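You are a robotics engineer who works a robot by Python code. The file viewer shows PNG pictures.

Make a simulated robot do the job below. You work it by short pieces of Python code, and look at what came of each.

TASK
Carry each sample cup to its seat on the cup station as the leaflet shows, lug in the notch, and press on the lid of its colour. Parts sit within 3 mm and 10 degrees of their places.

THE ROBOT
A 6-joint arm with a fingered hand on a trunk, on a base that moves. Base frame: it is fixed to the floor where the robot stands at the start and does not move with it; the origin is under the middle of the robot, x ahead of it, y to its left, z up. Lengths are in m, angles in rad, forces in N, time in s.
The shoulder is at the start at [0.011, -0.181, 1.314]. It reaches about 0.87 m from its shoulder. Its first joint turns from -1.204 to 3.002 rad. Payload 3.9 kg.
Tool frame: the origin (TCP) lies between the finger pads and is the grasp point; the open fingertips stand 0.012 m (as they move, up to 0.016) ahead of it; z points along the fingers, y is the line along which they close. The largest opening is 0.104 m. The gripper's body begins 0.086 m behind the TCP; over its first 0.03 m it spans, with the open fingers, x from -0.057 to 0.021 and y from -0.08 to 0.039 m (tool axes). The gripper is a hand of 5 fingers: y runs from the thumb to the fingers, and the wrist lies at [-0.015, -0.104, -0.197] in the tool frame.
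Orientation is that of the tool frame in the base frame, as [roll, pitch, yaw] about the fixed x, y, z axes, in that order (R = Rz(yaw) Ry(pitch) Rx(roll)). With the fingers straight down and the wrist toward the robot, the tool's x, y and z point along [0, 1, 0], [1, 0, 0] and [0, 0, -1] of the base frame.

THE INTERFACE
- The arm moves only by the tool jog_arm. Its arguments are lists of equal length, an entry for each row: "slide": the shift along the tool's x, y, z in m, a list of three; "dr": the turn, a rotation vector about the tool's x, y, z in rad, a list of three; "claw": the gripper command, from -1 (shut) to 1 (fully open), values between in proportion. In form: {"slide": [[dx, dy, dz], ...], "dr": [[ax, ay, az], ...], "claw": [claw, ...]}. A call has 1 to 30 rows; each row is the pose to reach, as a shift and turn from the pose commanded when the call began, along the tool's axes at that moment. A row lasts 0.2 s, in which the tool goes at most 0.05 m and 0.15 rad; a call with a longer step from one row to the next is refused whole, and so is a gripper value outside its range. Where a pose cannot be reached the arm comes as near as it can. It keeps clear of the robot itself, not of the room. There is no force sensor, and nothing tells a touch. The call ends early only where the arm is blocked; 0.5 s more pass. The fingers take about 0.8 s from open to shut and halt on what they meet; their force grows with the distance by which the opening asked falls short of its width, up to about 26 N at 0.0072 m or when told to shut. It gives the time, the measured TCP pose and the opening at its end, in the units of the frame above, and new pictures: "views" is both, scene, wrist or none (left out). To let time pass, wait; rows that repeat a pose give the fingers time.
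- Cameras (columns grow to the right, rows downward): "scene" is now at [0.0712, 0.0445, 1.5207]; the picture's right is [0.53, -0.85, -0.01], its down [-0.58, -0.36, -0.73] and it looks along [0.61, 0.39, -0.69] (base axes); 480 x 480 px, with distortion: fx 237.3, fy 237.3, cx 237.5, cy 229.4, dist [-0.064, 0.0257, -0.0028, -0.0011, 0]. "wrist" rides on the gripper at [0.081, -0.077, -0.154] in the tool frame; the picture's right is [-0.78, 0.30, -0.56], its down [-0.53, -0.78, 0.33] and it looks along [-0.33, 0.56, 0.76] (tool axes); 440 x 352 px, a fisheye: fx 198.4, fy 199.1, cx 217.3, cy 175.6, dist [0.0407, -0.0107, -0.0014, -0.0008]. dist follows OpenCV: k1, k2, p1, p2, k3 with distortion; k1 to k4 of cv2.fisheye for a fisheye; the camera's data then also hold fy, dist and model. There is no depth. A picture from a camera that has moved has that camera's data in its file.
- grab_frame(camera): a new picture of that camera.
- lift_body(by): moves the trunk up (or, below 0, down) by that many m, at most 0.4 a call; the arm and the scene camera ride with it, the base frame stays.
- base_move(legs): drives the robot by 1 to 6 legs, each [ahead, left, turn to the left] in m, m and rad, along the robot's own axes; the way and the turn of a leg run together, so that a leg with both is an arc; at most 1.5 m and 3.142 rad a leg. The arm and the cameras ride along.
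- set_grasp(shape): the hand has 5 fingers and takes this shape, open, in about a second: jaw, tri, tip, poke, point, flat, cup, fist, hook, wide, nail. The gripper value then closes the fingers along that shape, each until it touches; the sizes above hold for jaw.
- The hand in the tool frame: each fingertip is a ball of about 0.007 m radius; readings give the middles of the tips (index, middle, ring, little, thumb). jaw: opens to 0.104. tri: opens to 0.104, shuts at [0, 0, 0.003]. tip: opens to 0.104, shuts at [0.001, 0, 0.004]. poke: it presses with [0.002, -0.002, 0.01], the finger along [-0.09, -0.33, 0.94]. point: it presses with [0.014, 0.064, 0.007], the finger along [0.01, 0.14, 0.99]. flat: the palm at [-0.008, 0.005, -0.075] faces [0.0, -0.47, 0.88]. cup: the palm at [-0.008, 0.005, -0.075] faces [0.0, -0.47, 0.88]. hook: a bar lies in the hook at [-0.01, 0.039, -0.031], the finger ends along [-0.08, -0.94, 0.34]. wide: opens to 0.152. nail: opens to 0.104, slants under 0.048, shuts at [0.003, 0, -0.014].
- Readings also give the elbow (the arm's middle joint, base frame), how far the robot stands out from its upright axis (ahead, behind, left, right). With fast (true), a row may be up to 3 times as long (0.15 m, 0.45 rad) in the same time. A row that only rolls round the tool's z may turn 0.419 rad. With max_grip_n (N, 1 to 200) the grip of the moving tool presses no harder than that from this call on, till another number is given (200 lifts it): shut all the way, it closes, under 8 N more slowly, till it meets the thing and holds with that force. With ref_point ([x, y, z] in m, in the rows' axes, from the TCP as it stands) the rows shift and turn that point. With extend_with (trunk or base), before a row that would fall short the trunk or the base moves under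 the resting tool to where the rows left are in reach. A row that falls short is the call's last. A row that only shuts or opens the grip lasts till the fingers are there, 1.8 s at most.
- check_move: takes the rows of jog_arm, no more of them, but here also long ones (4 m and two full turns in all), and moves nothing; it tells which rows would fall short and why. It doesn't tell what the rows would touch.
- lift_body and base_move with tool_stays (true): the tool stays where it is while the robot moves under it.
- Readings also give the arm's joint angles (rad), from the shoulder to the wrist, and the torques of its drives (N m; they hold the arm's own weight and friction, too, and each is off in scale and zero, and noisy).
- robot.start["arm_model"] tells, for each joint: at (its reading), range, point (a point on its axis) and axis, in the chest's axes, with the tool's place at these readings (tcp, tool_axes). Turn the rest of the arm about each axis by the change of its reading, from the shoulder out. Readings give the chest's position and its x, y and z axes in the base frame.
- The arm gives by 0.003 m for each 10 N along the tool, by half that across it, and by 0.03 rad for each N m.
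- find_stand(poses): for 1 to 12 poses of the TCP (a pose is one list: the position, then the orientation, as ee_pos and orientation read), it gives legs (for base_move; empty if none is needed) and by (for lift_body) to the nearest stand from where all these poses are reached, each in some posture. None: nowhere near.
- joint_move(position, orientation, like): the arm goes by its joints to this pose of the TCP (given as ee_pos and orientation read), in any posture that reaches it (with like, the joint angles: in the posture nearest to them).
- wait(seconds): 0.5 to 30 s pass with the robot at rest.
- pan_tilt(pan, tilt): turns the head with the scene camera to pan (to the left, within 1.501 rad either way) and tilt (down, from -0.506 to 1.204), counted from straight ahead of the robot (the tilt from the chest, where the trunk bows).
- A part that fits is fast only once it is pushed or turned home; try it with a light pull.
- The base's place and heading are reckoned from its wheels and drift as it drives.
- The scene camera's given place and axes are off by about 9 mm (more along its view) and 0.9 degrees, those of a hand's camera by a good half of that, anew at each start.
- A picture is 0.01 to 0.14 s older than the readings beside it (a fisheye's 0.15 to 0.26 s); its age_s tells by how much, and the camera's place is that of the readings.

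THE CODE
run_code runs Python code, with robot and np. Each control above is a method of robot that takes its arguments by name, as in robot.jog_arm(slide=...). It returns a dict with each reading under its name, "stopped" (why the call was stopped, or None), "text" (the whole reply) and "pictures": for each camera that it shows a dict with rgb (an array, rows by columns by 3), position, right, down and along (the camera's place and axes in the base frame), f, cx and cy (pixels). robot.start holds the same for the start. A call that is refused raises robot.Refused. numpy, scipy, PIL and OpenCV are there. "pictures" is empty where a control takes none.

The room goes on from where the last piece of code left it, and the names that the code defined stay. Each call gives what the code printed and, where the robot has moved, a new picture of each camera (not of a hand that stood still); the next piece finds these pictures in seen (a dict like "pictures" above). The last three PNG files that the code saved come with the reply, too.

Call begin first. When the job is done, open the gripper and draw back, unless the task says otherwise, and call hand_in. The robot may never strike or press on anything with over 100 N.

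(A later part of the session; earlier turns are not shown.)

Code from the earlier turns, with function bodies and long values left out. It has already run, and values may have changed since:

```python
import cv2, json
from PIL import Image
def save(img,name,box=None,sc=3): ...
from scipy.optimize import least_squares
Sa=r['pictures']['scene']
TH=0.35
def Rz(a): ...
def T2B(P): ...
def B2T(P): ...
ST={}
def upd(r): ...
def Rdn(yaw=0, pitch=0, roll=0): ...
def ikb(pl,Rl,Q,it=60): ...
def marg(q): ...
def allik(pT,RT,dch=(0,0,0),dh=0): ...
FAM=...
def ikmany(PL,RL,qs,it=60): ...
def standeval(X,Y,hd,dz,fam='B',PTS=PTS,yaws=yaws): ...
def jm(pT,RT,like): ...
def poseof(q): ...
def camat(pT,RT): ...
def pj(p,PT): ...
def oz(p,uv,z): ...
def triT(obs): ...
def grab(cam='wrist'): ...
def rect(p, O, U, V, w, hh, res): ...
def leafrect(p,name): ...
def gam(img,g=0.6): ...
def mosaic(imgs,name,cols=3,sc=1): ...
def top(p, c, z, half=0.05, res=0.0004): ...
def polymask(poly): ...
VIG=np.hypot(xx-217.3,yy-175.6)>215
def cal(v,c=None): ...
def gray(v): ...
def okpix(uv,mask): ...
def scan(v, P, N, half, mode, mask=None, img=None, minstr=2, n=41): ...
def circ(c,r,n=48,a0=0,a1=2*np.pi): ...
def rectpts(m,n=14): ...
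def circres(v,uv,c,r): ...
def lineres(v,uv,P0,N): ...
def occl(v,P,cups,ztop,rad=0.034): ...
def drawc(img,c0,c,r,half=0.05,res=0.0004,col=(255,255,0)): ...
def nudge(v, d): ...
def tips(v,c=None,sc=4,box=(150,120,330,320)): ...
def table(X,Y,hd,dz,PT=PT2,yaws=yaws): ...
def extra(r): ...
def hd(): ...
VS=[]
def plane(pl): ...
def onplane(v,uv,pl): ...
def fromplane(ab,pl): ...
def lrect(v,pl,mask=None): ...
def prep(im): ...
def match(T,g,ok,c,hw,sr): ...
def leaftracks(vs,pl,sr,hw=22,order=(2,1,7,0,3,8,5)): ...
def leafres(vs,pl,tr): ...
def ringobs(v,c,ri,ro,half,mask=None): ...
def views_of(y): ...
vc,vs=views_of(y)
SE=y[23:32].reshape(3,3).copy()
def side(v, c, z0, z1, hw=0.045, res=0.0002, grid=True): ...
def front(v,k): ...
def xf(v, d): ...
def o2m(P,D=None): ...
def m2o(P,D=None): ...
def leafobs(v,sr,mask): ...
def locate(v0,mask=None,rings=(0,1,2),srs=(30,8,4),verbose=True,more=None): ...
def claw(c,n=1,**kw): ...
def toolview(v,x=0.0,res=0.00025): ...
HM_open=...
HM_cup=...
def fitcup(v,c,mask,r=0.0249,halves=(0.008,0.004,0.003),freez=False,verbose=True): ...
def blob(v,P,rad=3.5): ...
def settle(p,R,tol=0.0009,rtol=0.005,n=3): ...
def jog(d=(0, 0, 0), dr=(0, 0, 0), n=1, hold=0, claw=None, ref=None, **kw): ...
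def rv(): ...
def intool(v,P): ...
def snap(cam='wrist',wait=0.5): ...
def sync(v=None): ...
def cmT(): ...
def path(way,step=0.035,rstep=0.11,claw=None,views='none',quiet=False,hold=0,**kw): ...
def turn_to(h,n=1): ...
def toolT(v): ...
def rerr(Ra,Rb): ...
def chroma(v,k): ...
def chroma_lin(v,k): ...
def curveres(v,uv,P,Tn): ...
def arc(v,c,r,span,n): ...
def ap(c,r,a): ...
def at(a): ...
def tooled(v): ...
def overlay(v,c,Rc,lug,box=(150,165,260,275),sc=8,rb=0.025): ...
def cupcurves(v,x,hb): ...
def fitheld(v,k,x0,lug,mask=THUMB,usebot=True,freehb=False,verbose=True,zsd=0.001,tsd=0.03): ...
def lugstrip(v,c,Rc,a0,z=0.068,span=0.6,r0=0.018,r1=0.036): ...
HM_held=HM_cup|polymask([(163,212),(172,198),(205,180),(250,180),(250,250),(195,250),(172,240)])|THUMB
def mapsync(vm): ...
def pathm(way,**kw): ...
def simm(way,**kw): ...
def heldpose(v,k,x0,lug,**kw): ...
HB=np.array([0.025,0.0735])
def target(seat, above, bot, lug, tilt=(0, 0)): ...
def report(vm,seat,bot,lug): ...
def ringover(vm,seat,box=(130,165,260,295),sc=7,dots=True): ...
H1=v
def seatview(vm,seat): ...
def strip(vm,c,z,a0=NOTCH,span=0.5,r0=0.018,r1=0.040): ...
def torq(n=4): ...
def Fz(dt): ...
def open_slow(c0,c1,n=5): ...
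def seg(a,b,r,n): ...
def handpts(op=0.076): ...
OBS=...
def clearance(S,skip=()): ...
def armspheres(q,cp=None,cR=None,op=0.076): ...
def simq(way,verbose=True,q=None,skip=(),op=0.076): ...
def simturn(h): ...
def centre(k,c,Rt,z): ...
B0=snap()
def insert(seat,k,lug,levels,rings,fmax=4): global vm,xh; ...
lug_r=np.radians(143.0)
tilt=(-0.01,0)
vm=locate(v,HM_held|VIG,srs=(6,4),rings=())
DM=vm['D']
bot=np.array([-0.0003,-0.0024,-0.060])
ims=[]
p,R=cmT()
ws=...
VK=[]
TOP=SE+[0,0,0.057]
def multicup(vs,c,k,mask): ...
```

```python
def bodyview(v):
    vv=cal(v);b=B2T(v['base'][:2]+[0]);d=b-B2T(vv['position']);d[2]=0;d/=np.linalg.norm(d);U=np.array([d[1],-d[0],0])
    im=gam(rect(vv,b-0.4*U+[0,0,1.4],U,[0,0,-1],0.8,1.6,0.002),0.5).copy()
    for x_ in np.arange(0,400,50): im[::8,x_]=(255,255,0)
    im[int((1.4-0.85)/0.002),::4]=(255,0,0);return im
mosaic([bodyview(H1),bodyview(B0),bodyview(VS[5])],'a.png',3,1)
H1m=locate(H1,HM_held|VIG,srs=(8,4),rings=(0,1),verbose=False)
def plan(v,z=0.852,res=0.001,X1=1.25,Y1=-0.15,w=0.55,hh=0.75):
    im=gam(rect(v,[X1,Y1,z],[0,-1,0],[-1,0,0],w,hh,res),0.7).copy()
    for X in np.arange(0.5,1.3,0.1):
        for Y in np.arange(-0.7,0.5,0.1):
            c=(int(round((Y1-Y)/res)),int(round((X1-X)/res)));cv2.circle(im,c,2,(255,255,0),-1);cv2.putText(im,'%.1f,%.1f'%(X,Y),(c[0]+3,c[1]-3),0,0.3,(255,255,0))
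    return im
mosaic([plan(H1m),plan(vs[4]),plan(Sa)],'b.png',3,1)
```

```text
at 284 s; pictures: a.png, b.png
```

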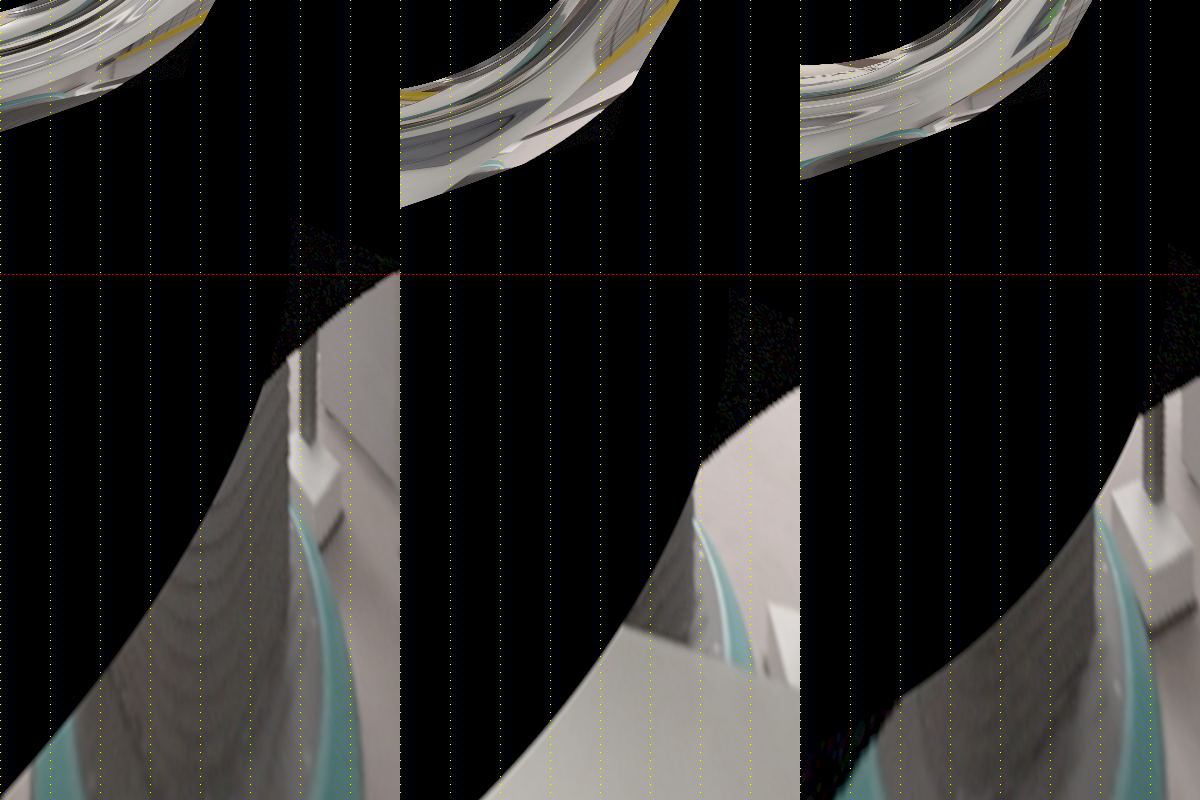

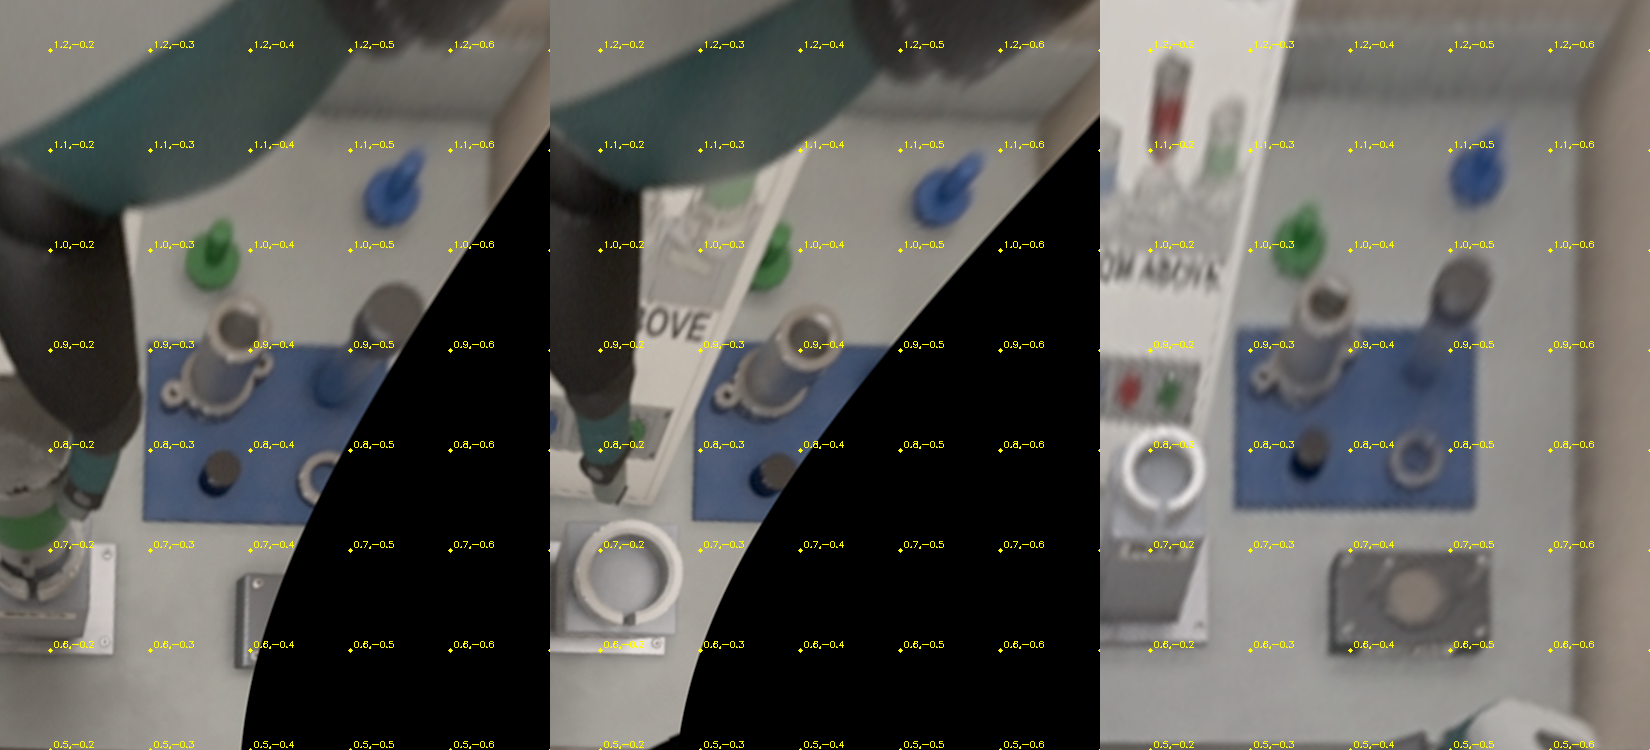

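```python
OBS['hub']=('cyl',[0.868,-0.368],0.055,0.915);OBS['plunger']=('cyl',[0.868,-0.483],0.028,0.93)
OBS['green']=('cyl',SE[2][:2],0.028,1.024)
def chest_for(X,Y,h,dz=0): return T2B(m2o([X,Y,1.3135+dz])+Rz(h)@[-0.027,0,0]),Rz(TH+h)
def evalpose(st,p,R,q=None,skip=()):
    cp,cR=chest_for(*st);Q,e,P=ikb(cR.T@(T2B(m2o(p))-cp),cR.T@Rz(TH)@R,(FAM['B'] if q is None else q)[None].copy(),40)
    if e[0]>1e-3: return None
    cl=clearance(armspheres(Q[0],cp,cR,0.05),skip);cl.pop('table');k=min(cl,key=cl.get)
    return Q[0],marg(Q[0]),k,cl[k]
LID={'g':np.array([0.985,-0.36,0.88]),'b':np.array([1.05,-0.538,0.88])}
for st in [(0.25,-0.25,0.5,0),(0.25,-0.25,0.8,0),(0.25,-0.25,0.8,-0.08),(0.26,-0.32,0.6,-0.08),(0.26,-0.32,0.9,-0.08),(0.26,-0.32,0.4,-0.12)]:
    print(st)
    for k in 'gb':
        for dz in (0,0.12):
            o=[evalpose(st,LID[k]+[0,0,dz],Rdn(yw)) for yw in (-0.6,-0.3,0,0.3,0.6,0.9)]
            print('  ',k,dz,['-' if x is None else '%.2f %s %.3f'%x[1:] for x in o])
```

```text
(0.25, -0.25, 0.5, 0)
   g 0 ['0.64 leaf -0.009', '0.69 hub 0.016', '0.75 leaf 0.006', '0.82 hub 0.014', '0.87 hub 0.019', '0.68 hub 0.028']
   g 0.12 ['0.52 leaf 0.021', '0.58 leaf 0.031', '0.64 leaf 0.018', '0.67 leaf 0.029', '0.66 leaf 0.056', '0.60 hub 0.083']
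   b 0 ['-', '-', '-', '-', '-', '-']
   b 0.12 ['0.52 wallR 0.053', '0.66 wallR 0.056', '0.63 wallR 0.042', '-', '-', '-']
(0.25, -0.25, 0.8, 0)
   g 0 ['0.67 leaf -0.009', '0.83 hub 0.016', '0.99 leaf 0.006', '1.13 hub 0.014', '1.18 hub 0.019', '1.07 hub 0.028']
   g 0.12 ['0.37 leaf 0.021', '0.56 leaf 0.031', '0.82 leaf 0.018', '0.89 wallR 0.006', '0.96 wallR 0.004', '1.08 wallR 0.020']
   b 0 ['0.59 wallR 0.053', '0.69 wallR 0.056', '0.65 wallR 0.042', '-', '-', '-']
   b 0.12 ['0.79 wallR 0.053', '1.02 wallR 0.021', '1.04 wallR 0.008', '0.93 wallR 0.012', '0.49 wallR -0.013', '-']
(0.25, -0.25, 0.8, -0.08)
   g 0 ['0.46 leaf -0.009', '0.64 hub 0.016', '0.86 leaf 0.006', '0.96 hub 0.014', '1.03 wallR 0.019', '1.06 hub 0.028']
   g 0.12 ['0.20 leaf 0.021', '0.41 leaf 0.031', '-', '-', '-', '-']
   b 0 ['0.87 wallR 0.053', '1.01 wallR 0.042', '-', '0.82 wallR 0.012', '-', '-']
   b 0.12 ['0.65 wallR 0.041', '-', '-', '-', '0.73 wallR -0.013', '-']
(0.26, -0.32, 0.6, -0.08)
   g 0 ['0.53 leaf -0.009', '0.61 hub 0.016', '0.68 leaf 0.006', '0.73 hub 0.014', '0.74 hub 0.019', '0.70 hub 0.028']
   g 0.12 ['0.28 leaf 0.021', '0.34 leaf 0.031', '0.39 leaf 0.018', '0.44 leaf 0.029', '0.47 leaf 0.056', '0.44 wallR 0.078']
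   b 0 ['0.79 wallR 0.053', '0.86 wallR 0.056', '0.93 wallR 0.039', '0.86 wallR 0.012', '0.58 wallR -0.013', '-']
   b 0.12 ['0.52 wallR 0.053', '0.58 wallR 0.054', '0.64 wallR 0.029', '0.67 wallR 0.012', '0.63 wallR -0.013', '-']
(0.26, -0.32, 0.9, -0.08)
   g 0 ['0.37 leaf -0.009', '0.55 hub 0.016', '0.80 wallR 0.004', '0.87 wallR -0.026', '0.85 wallR -0.033', '0.97 wallR -0.025']
   g 0.12 ['0.11 leaf 0.021', '0.33 wallR 0.030', '-', '-', '-', '-']
   b 0 ['0.82 wallR -0.011', '-', '-', '-', '0.89 wallR -0.028', '0.55 wallR -0.033']
   b 0.12 ['-', '-', '-', '-', '-', '0.77 wallR -0.033']
(0.26, -0.32, 0.4, -0.12)
   g 0 ['0.42 leaf -0.009', '0.46 hub 0.016', '0.52 leaf 0.006', '0.58 hub 0.014', '0.65 hub 0.019', '0.61 hub 0.028']
   g 0.12 ['0.36 leaf 0.021', '0.40 leaf 0.031', '0.42 leaf 0.018', '0.42 leaf 0.029', '0.40 leaf 0.056', '0.37 hub 0.083']
   b 0 ['0.49 wallR 0.053', '0.67 wallR 0.056', '0.70 wallR 0.042', '0.57 wallR 0.012', '-', '-']
   b 0.12 ['0.62 wallR 0.053', '0.63 wallR 0.056', '0.64 wallR 0.042', '0.65 wallR 0.012', '-', '-']
at 284 s; pictures: none, as the robot has not moved
```

```python
def basepos(): 
    b=ST['r']['robot x, y, heading'];return o2m(B2T([b[0],b[1],0])),hd()+DM[2]
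def simbase(sts,q=None):
    b,h=basepos();a=np.array([b[0],b[1],h,ST['cp'][2]-1.3135]);cl={}
    for st in sts:
        for t in np.linspace(0,1,12):
            s_=a+(np.array(st)-a)*t;cp,cR=chest_for(*s_)
            for k,d in clearance(armspheres(ST['q'] if q is None else q,cp,cR)).items(): cl[k]=min(cl.get(k,9),d)
        a=np.array(st)
    print('base near',{k:round(float(d),3) for k,d in cl.items() if d<0.1});return min(cl.values())
def drive(sts):
    for X,Y,h in sts:
        b,h0=basepos();legs=[]
        d=np.array([X,Y,0])-b
        if np.hypot(*d[:2])>0.006:
            dl=Rz(-h0)@d;legs.append([float(dl[0]),float(dl[1]),0.])
        if abs(h-h0)>0.015: legs.append([0.,0.,float(h-h0)])
        if not legs: continue
        r=upd(robot.base_move(legs=legs));sync();print('drive',r['stopped'],extra(r),basepos(),'tcp',B2T(ST['p']))
        if r['stopped']: break
def lift(dz):
    r=upd(robot.lift_body(by=float(dz)));sync();print('lift',r['stopped'],extra(r),'chest',B2T(ST['cp']),ST['cR'][:,2],'tcp',B2T(ST['p']),r['trunk travel left (down, up)'],r['stands out'])
w=[([0.68,0.0,1.2],Rdn(0.3,0.4))];simq(w);path(w)
sts=[(0.11,-0.30,0.257,0),(0.11,-0.30,0.5,0),(0.25,-0.31,0.5,0)]
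assert simbase(sts)>0.04
drive([(0.11,-0.30,0.5)])
r=upd(robot.pan_tilt(pan=-0.5,tilt=0.9))
```

```text
q [ 0.64  0.01  0.    2.16  0.05 -1.75 -0.01] worst 0.0 margin 0.25 j2min 0.01 dq 0.07 elbow [ 0.38 -0.04  1.07] near {}
T [ 0.6816 -0.0026  1.2007] w 0.0754 q [ 0.65  0.01  0.    2.16  0.04 -1.76 -0.01] err mm [ 1.6 -2.6  0.7] mrad [ 2.  6. -3.] 
base near {}
drive None [] (array([ 0.098 , -0.2969,  0.    ]), np.float64(0.49120051895107025)) tcp [ 0.6794 -0.2444  1.2023]
at 291 s; pictures: scene, wrist
```

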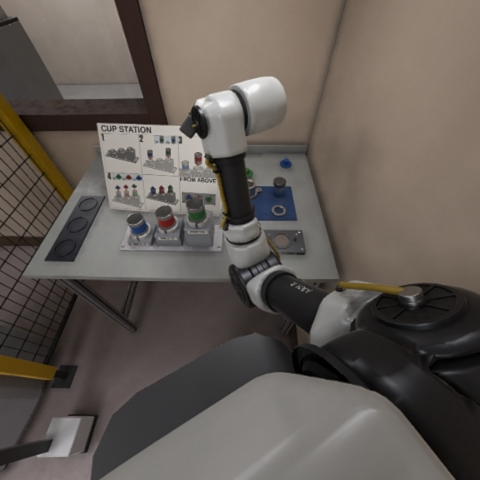

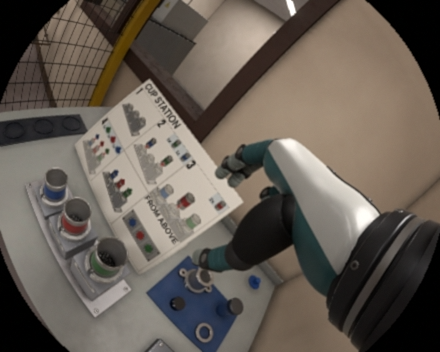

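```python
v=snap();vm=locate(v,HM_open|VIG,rings=(),srs=(40,10,4));DM=vm['D'];print(DM,basepos())
assert simbase([(0.25,-0.31,0.5,0)])>0.04
drive([(0.245,-0.31,0.49)])
v=snap();vm=locate(v,HM_open|VIG,rings=(),srs=(30,10,4));DM=vm['D'];print(DM,basepos())
for w in [([1.03,-0.33,1.18],Rdn(0.9,0.1)),([1.04,-0.36,1.10],Rdn(1.0,0.1)),([1.05,-0.3,1.2],Rdn(1.0,0.0))]:
    simm([([0.95,-0.33,1.2],Rdn(0.7,0.2)),(np.array(w[0]),w[1])]);print(B2T(camat(np.array(w[0]),w[1])['position']))
```

```text
locate: leaf 59 ring 0 med 0.06 d [ 0.8  0.5  0.  -0.1  0.2  2.4] sd [0.8 0.6 0.5 1.4 1.7 1.9] toolmap [ 0.6805 -0.2435  1.202 ]
[ 0.0002 -0.0011  0.0024] (array([ 0.0985, -0.2991,  0.    ]), np.float64(0.4924305068726115))
base near {}
drive None [] (array([ 0.2457, -0.3117,  0.    ]), np.float64(0.4924305068726115)) tcp [ 0.8281 -0.2569  1.2   ]
locate: leaf 59 ring 0 med 0.06 d [-0.4  1.   0.3  0.6  0.5  3.1] sd [0.5 0.3 0.4 1.2 1.5 1.2] toolmap [ 0.8263 -0.2553  1.2018]
[-0.0012 -0.0016  0.0031] (array([ 0.2444, -0.312 ,  0.    ]), np.float64(0.49307577357194987))
q [ 1.31  0.38  0.    0.77  0.58 -1.5  -0.61] worst 0.0 margin 0.26 j2min 0.14 dq 0.3 elbow [ 0.67 -0.43  1.26] near {}
[ 0.9094 -0.3516  1.3253]
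q [ 1.42  0.43  0.    0.32  0.66 -1.29 -0.95] worst 0.0002 margin 0.26 j2min 0.14 dq 0.54 elbow [ 0.67 -0.44  1.3 ] near {}
[ 0.9222 -0.3935  1.2453]
q [ 1.49  0.29  0.    0.53  0.45 -1.53 -0.73] worst 0.0328 margin 0.26 j2min 0.14 dq 0.52 elbow [ 0.66 -0.4   1.4 ] near {}
[ 0.9402 -0.3209  1.3537]
at 294 s; pictures: scene, wrist
```

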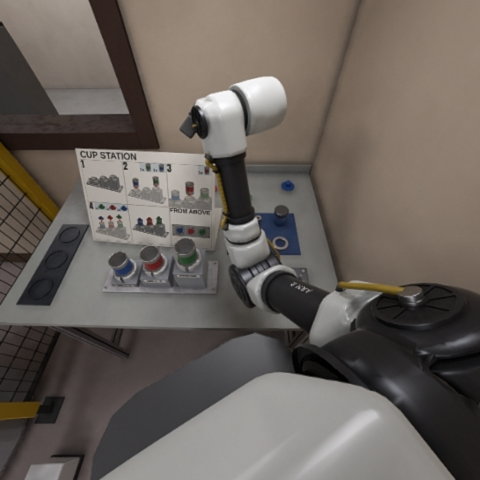

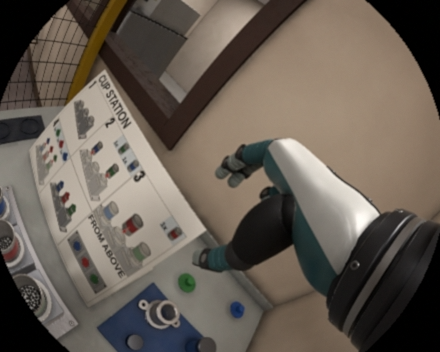

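```python
mapsync(vm)
w=[([0.95,-0.35,1.19],Rdn(0.7,0.2)),([1.02,-0.35,1.10],Rdn(0.9,0.15))];simm(w);pathm(w)
v=snap();L1=xf(cal(v),np.r_[o2m(B2T(v['tp']))-B2T(v['tp']),0,0,DM[2]])
def inmap(v): return xf(cal(v),np.r_[o2m(B2T(v['tp']))-B2T(v['tp']),0,0,DM[2]])
save(gam(v['rgb'],0.7),'a.png',None,3)
Image.fromarray(plan(L1,Y1=0.4,w=1.05,hh=0.55)).save('b.png')
```

```text
q [ 1.03  0.45  0.    1.    0.73 -1.41 -0.6 ] worst 0.0 margin 0.26 j2min 0.14 dq 0.17 elbow [ 0.65 -0.47  1.19] near {}
T [ 1.0206 -0.353   1.0981] w 0.0754 q [ 1.02  0.45  0.    1.04  0.73 -1.42 -0.58] err mm [ 0.5 -1.4 -1.9] mrad [-5. -0.  0.]
at 297 s; pictures: scene, wrist, a.png, b.png
```

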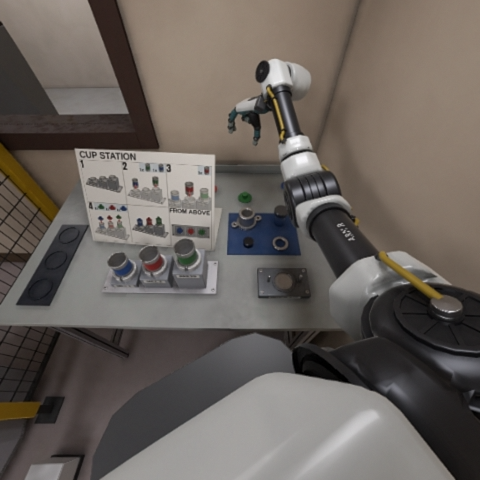

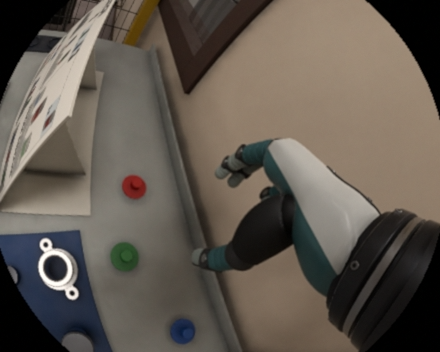

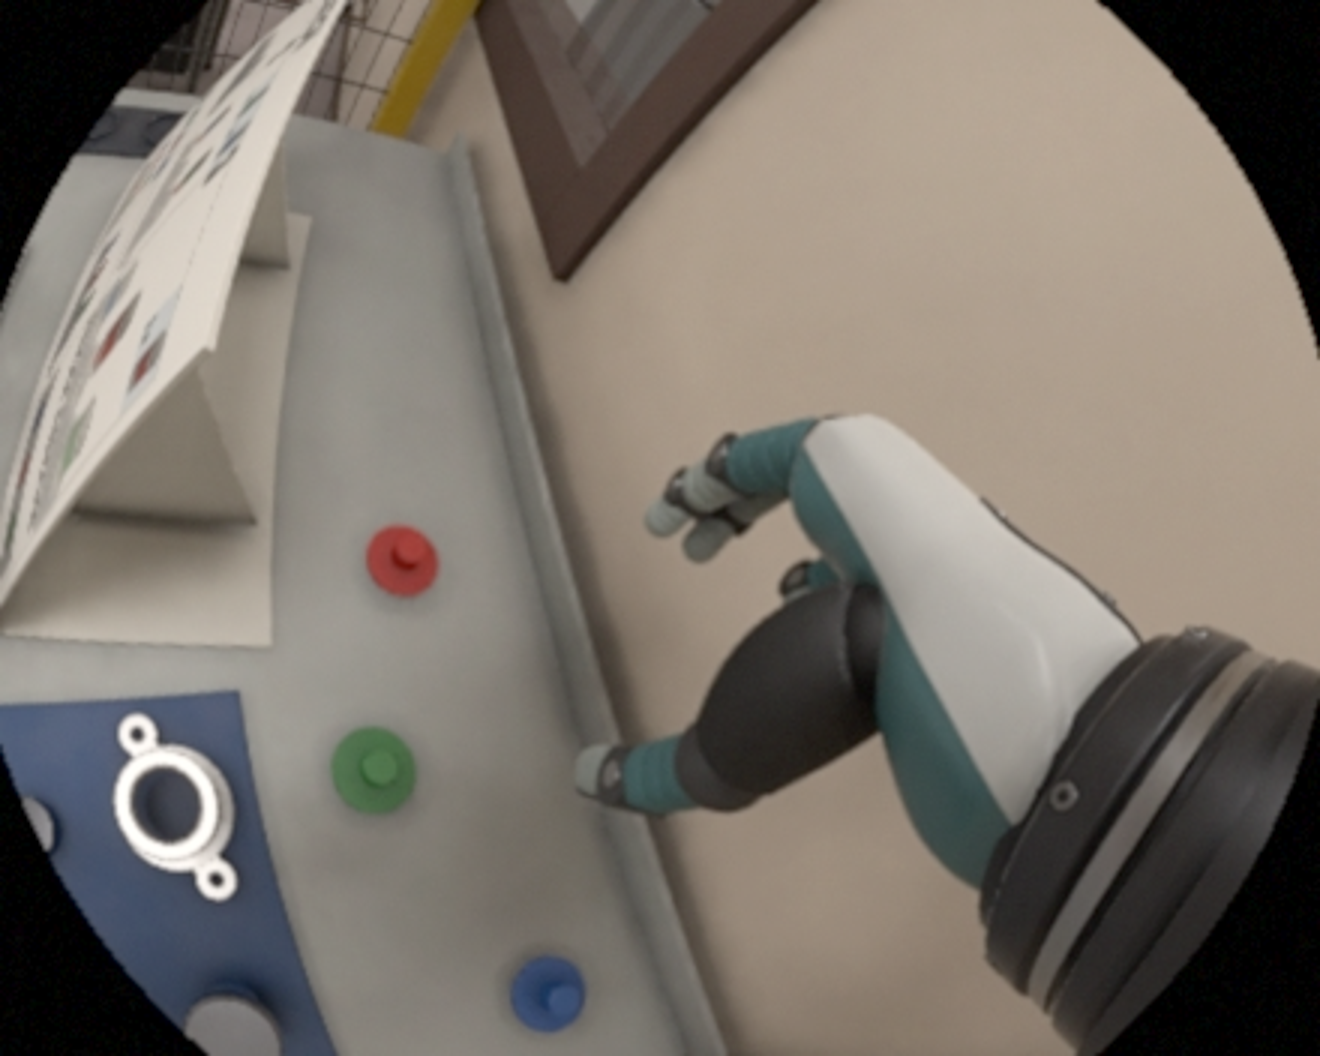

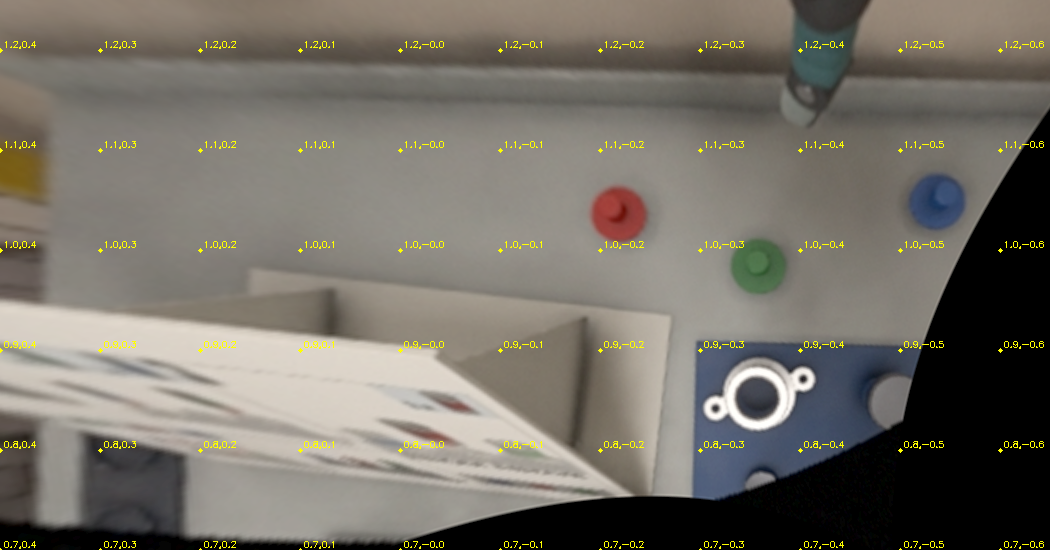

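```python
LID['r']=np.array([1.033,-0.22,0.88])
ws=[([1.03,-0.38,0.98],Rdn(0.7,0.15)),([0.99,-0.40,0.97],Rdn(0.6,0.35)),([1.03,-0.50,0.98],Rdn(0.1,0.2))]
for i in range(len(ws)): simm([(np.array(a),b) for a,b in ws[:i+1]])
```

```text
q [ 0.85  0.45  0.    0.93  0.68 -1.1  -0.53] worst 0.0 margin 0.65 j2min 0.45 dq 0.07 elbow [ 0.62 -0.48  1.14] near {}
q [ 0.44  0.56  0.    1.4   0.75 -0.88 -0.25] worst 0.0 margin 0.65 j2min 0.45 dq 0.2 elbow [ 0.55 -0.55  1.07] near {'wallR': 0.027}
q [ 0.58  0.57  0.    1.18  0.32 -0.98  0.21] worst 0.0 margin 0.65 j2min 0.45 dq 0.2 elbow [ 0.58 -0.54  1.1 ] near {'wallR': 0.027}
at 297 s; pictures: none, as the robot has not moved
```

```python
ws=[([1.03,-0.38,0.98],Rdn(0.7,0.15)),([1.02,-0.37,0.97],Rdn(0.5,0.35)),([1.04,-0.48,0.98],Rdn(0.1,0.2))]
ws=[(np.array(a),b) for a,b in ws];simm(ws);VL=[L1]
for w in ws:
    pathm([w]);VL.append(inmap(snap()))
def crop(v,P,h=30,sc=7):
    u=pj(v,P);x_,y_=int(round(u[0])),int(round(u[1]));im=np.pad(v['rgb'],((60,60),(60,60),(0,0)))[y_+60-h:y_+60+h,x_+60-h:x_+60+h]
    return np.array(Image.fromarray(gam(im,0.65)).resize((2*h*sc,2*h*sc),Image.BICUBIC))
mosaic([crop(v,LID[k]-[0,0,0.015]) for k in 'grb' for v in VL],'a.png',4,1)
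```

```text
q [ 0.64  0.52  0.    1.12  0.27 -0.97  0.2 ] worst 0.0 margin 0.65 j2min 0.43 dq 0.14 elbow [ 0.59 -0.52  1.1 ] near {}
T [ 1.0285 -0.382   0.9783] w 0.0755 q [ 0.82  0.45  0.    0.97  0.68 -1.11 -0.51] err mm [-1.6 -0.4 -1.7] mrad [ 0. -2.  5.] 
T [ 1.0196 -0.3734  0.9682] w 0.0755 q [ 0.57  0.42  0.    1.26  0.52 -0.86 -0.18] err mm [-0.5 -1.8 -1.8] mrad [-0.  5. -5.] 
T [ 1.0365 -0.4818  0.9789] w 0.0755 q [ 0.63  0.52  0.    1.15  0.26 -0.99  0.21] err mm [-3.2 -0.2 -1.1] mrad [4. 4. 1.]
at 302 s; pictures: scene, wrist, a.png
```

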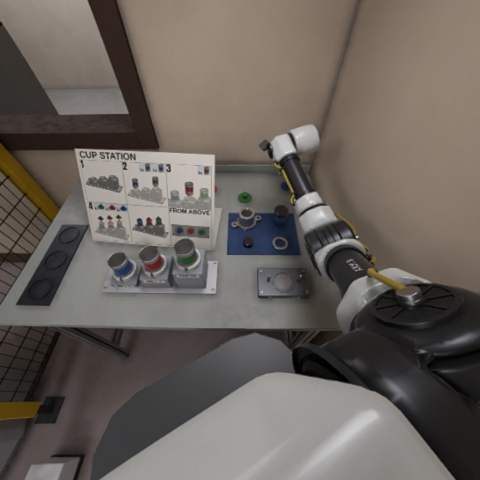

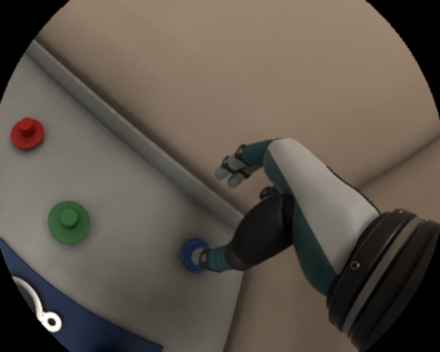

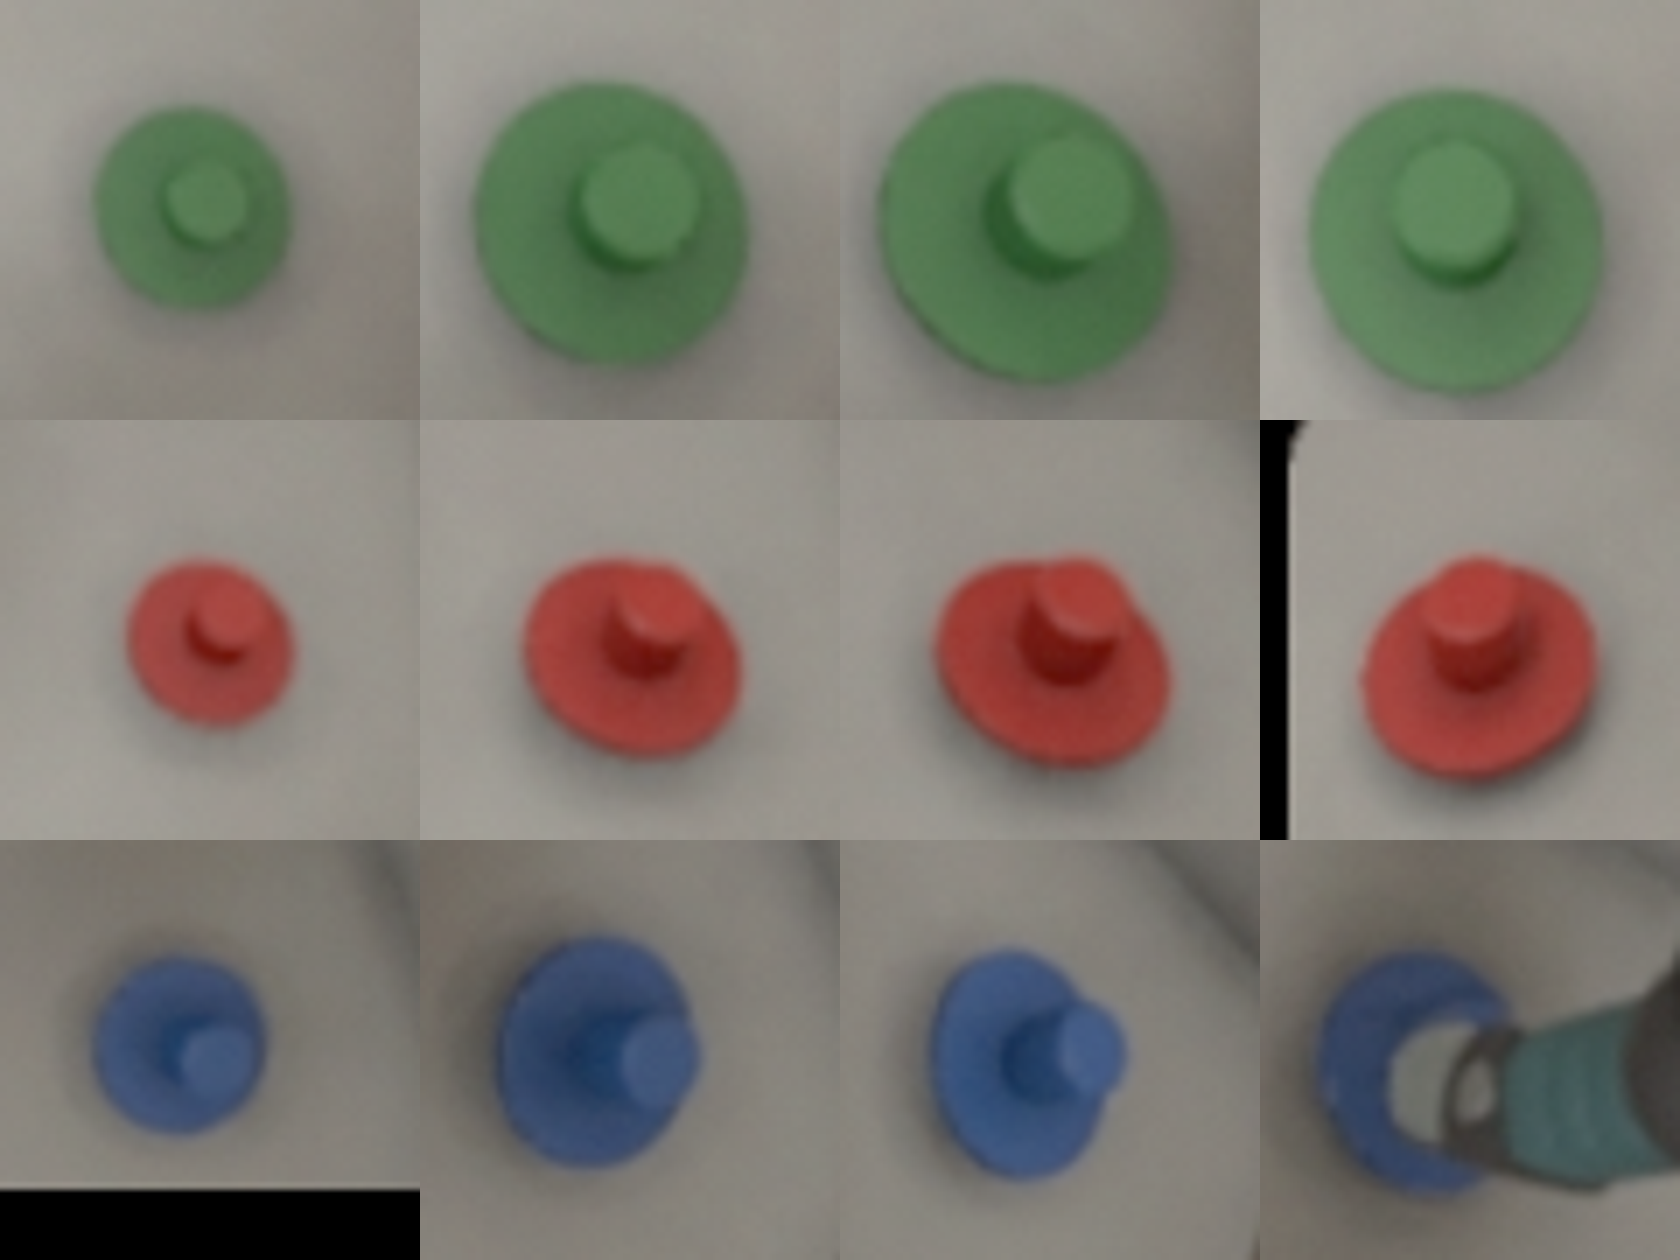

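```python
def discfit(vs,k,x,mask=None,halves=(0.006,0.003,0.002),fix=None,verbose=True):
    x=np.array(x,float);x00=x.copy()
    for half in halves:
        ob=[]
        for v in vs:
            P,N=circ(x[:3],x[3],48);uv,ii=scan(v,P,N,half,'down',mask=HM_open|VIG if mask is None else mask,img=chroma_lin(v,k),minstr=10)
            if len(ii)>4: ob.append((v,uv))
        o=least_squares(lambda x:np.r_[np.concatenate([circres(v,uv,x[:3],x[3]) for v,uv in ob]),(x[2:]-x00[2:])*(1e4 if fix else 1)],x,loss='soft_l1',f_scale=0.2,x_scale=0.001);x=o.x
    if verbose: print(k,'disc',x,len(o.fun),round(np.median(np.abs(o.fun)),2))
    return x
DISC={k:discfit(VL,k,np.r_[LID[k][:2],0.86,0.027]) for k in 'grb'}
def cuv(v,P,u,w,h=30,sc=7):
    c=np.round(pj(v,P));return np.array([c[0]-h+(u%420+.5)/sc-.5,c[1]-h+(w%420+.5)/sc-.5])
for k,pts in [('g',[(208,201),(640,202),(1073,195),(1455,202)]),('r',[(227,614),(657,603),(1080,598),(1471,599)]),('b',[(215,1060),(660,1062),(1092,1047)])]:
    P,e=triT([(v,cuv(v,LID[k]-[0,0,0.015],*p)) for v,p in zip(VL,pts)]);print(k,'knob top',P,np.abs(e).max())
mosaic([side(VL[2],DISC['r'],0.835,0.905),side(VL[3],DISC['r'],0.835,0.905),side(VL[2],DISC['b'],0.835,0.905),side(VL[2],DISC['g'],0.835,0.905),side(H1m,DISC['b'],0.835,0.905),side(vs[4],DISC['b'],0.835,0.905)],'a.png',3,1.2)
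mosaic([drawc(gam(top(v,DISC['g'],0.882,0.035,0.0002)),DISC['g'],DISC['g'],0.01,0.035,0.0002) for v in VL],'b.png',4,1)
```

```text
g disc [ 0.9805 -0.3596  0.8639  0.0264] 194 0.17
r disc [ 1.0329 -0.2227  0.8602  0.0269] 194 0.1
b disc [ 1.0451 -0.5338  0.8612  0.027 ] 164 0.07
g knob top [ 0.9807 -0.3595  0.8824] 0.6
r knob top [ 1.0331 -0.2214  0.8778] 0.4
b knob top [ 1.0437 -0.5325  0.8826] 0.3
at 302 s; pictures: a.png, b.png
```

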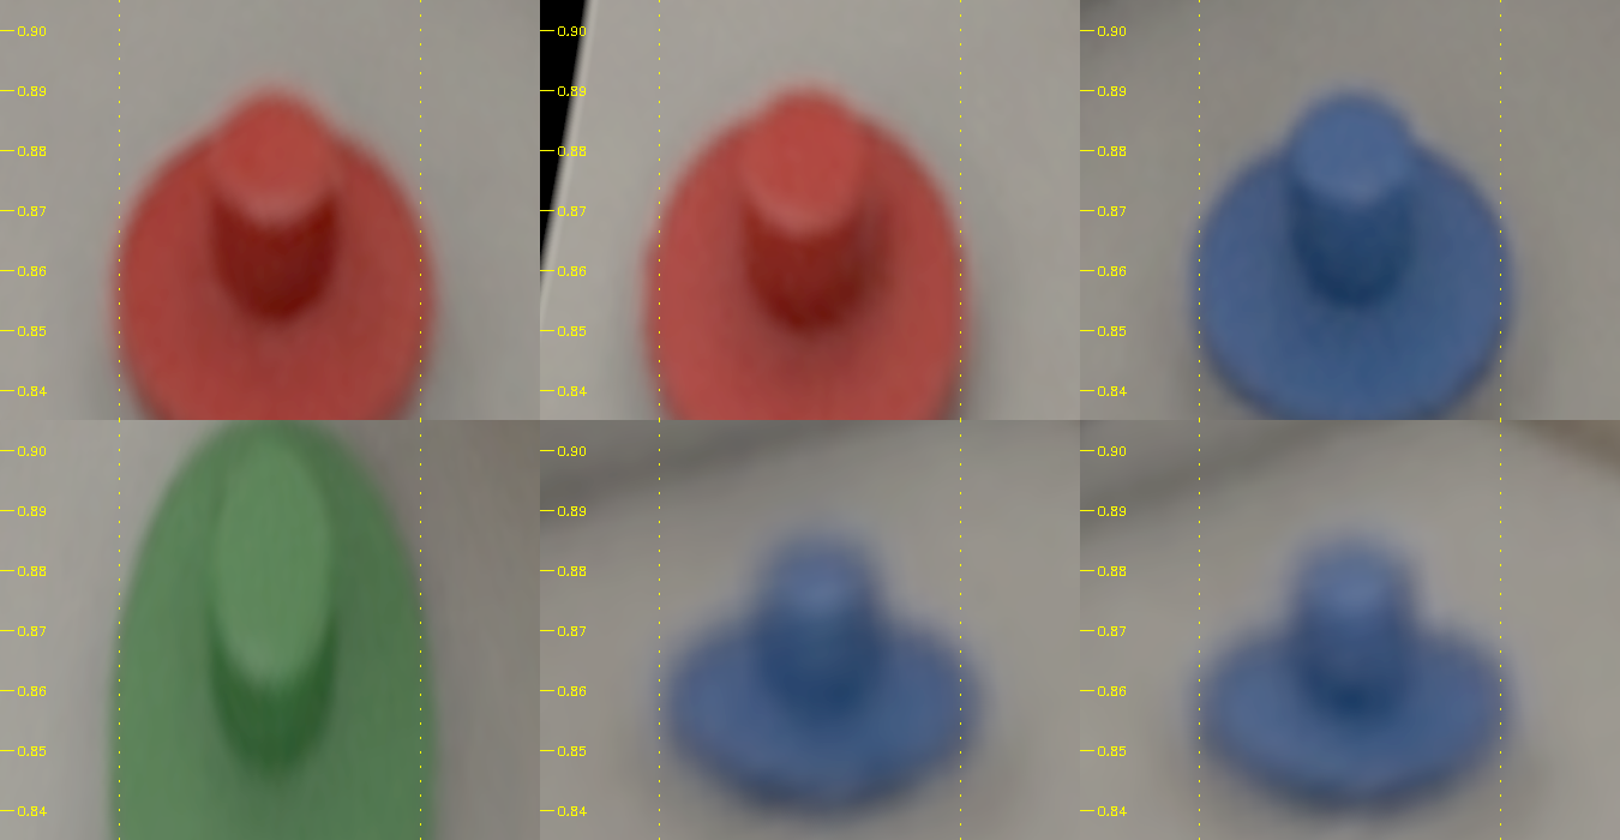

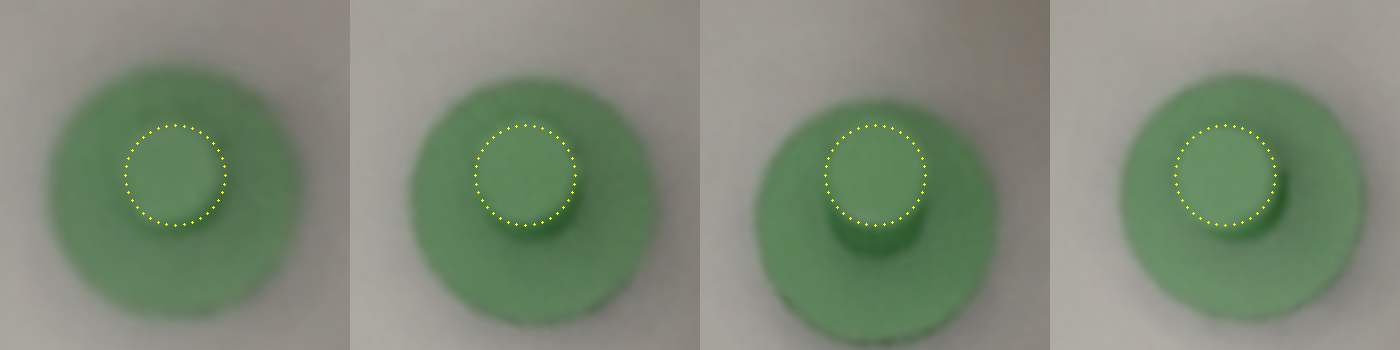

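```python
ZD=0.862;RDISC=0.0268
Rl=Rdn(0.75);cg=DISC['g'][:3]
w=[(np.r_[cg[:2],0.98],Rl),(np.r_[cg[:2],0.925],Rl)];simm(w+[(np.r_[cg[:2],0.876],Rl)],op=0.045);pathm(w,claw=-0.15,hold=1)
def lidcentre(k,c,Rt,zs):
    for z in zs:
        v=inmap(snap());mapsync(v);x=discfit([v],k,np.r_[c[:2],ZD,RDISC],mask=HM_cup|VIG,fix=True);c=x[:3]
        xf_=discfit([v],k,np.r_[c[:2],ZD,RDISC],mask=HM_cup|VIG,verbose=False,halves=(0.002,))
        print('lid in tool',intool(v,c),'rot',rerr(toolT(v)[1],Rt))
        if z is not None: pathm([(np.r_[c[:2],z],Rt)],step=0.012,hold=1)
    return v,c
v,c=lidcentre('g',cg,Rl,(0.90,None))
save(gam(v['rgb']),'a.png',(140,160,280,290),6)
```

```text
q [ 0.74  0.35  0.    0.86  0.58 -1.06 -0.56] worst 0.0 margin 0.67 j2min 0.35 dq 0.1 elbow [ 0.6  -0.46  1.11] near {'hub': 0.019, 'table': 0.012}
T [ 0.9793 -0.3606  0.9225] w 0.0438 q [ 0.73  0.37  0.    1.03  0.56 -1.2  -0.48] err mm [-1.2  0.5 -2.5] mrad [-4. -0.  1.] 
g disc [ 0.9807 -0.359   0.862   0.0268] 43 0.08
lid in tool [-0.0002  0.0005  0.0601] rot [-0.0013  0.0013  0.0012]
T [ 0.9792 -0.3607  0.9017] w 0.0438 q [ 0.73  0.36  0.    0.97  0.57 -1.14 -0.51] err mm [-1.7 -0.3  1.7] mrad [-3. -0.  0.] 
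g disc [ 0.9807 -0.359   0.862   0.0268] 41 0.12
lid in tool [-0.0002  0.0019  0.0394] rot [-0.0039  0.001  -0.0004]
at 306 s; pictures: scene, wrist, a.png
```

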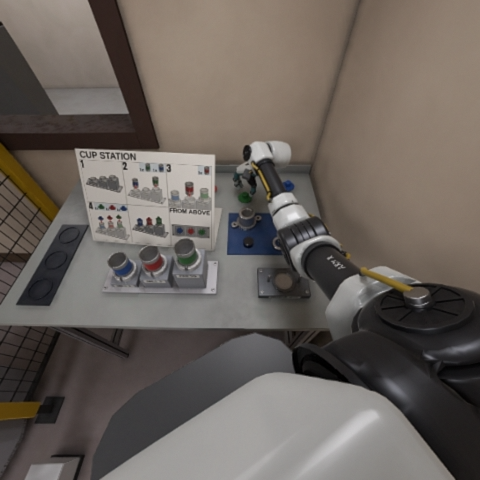

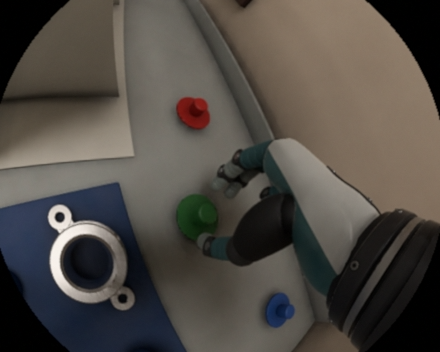

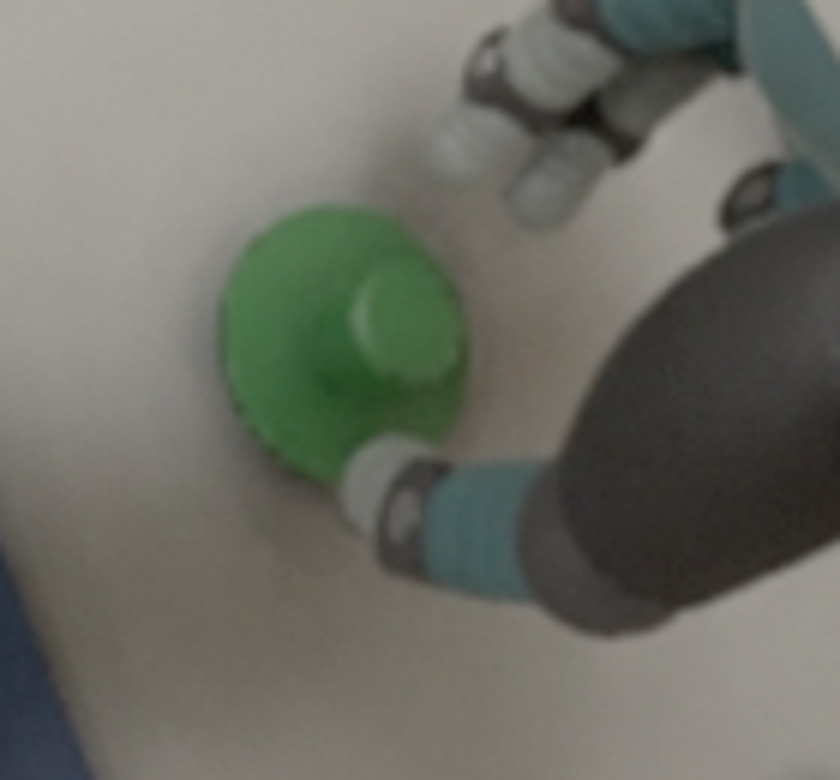

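```python
mapsync(v);fw=Rl[:,1]
t0=torq(2)
pathm([(np.r_[c[:2]-0.001*fw[:2],0.876],Rl)],step=0.006,claw=-0.3,hold=1);print(Fz(torq(2)-t0))
E0=snap()
claw(-1,max_grip_n=5);claw(-1,max_grip_n=14);E1=snap();print(Fz(torq(2)-t0))
p,R=cmT();path([(p+[0,0,0.03],R)],step=0.008);E2=snap()
mosaic([gam(v['rgb'])[165:265,160:260] for v in (E0,E1,E2)],'a.png',3,6)
```

```text
T [ 0.9803 -0.3609  0.8755] w 0.0356 q [ 0.74  0.35  0.    0.87  0.59 -1.07 -0.56] err mm [ 0.2  0.2 -0.5] mrad [6. 2. 0.] 
(array([-1.8402, -0.4504,  0.9386]), np.float64(-0.2726660188610458))
w 0.0157 tips [[0.0089, 0.0114, 0.004], [-0.0091, 0.0151, 0.0043], [-0.0249, -0.0072, -0.0555], [-0.0366, -0.0077, -0.0623], [0.0, -0.0159, 0.003]] [] 
w 0.0151 tips [[0.0099, 0.0113, 0.0036], [-0.009, 0.0146, 0.0025], [-0.0257, -0.0069, -0.062], [-0.0363, -0.0082, -0.0668], [-0.0004, -0.0148, 0.0035]] [] 
(array([-2.8869, -0.862 ,  1.7091]), np.float64(-0.2182663350134327))
T [ 0.9813 -0.3618  0.9048] w 0.0135 q [ 0.73  0.37  0.    0.97  0.58 -1.15 -0.5 ] err mm [ 1.2 -0.7 -1.2] mrad [6. 2. 0.]
at 316 s; pictures: scene, wrist, a.png
```

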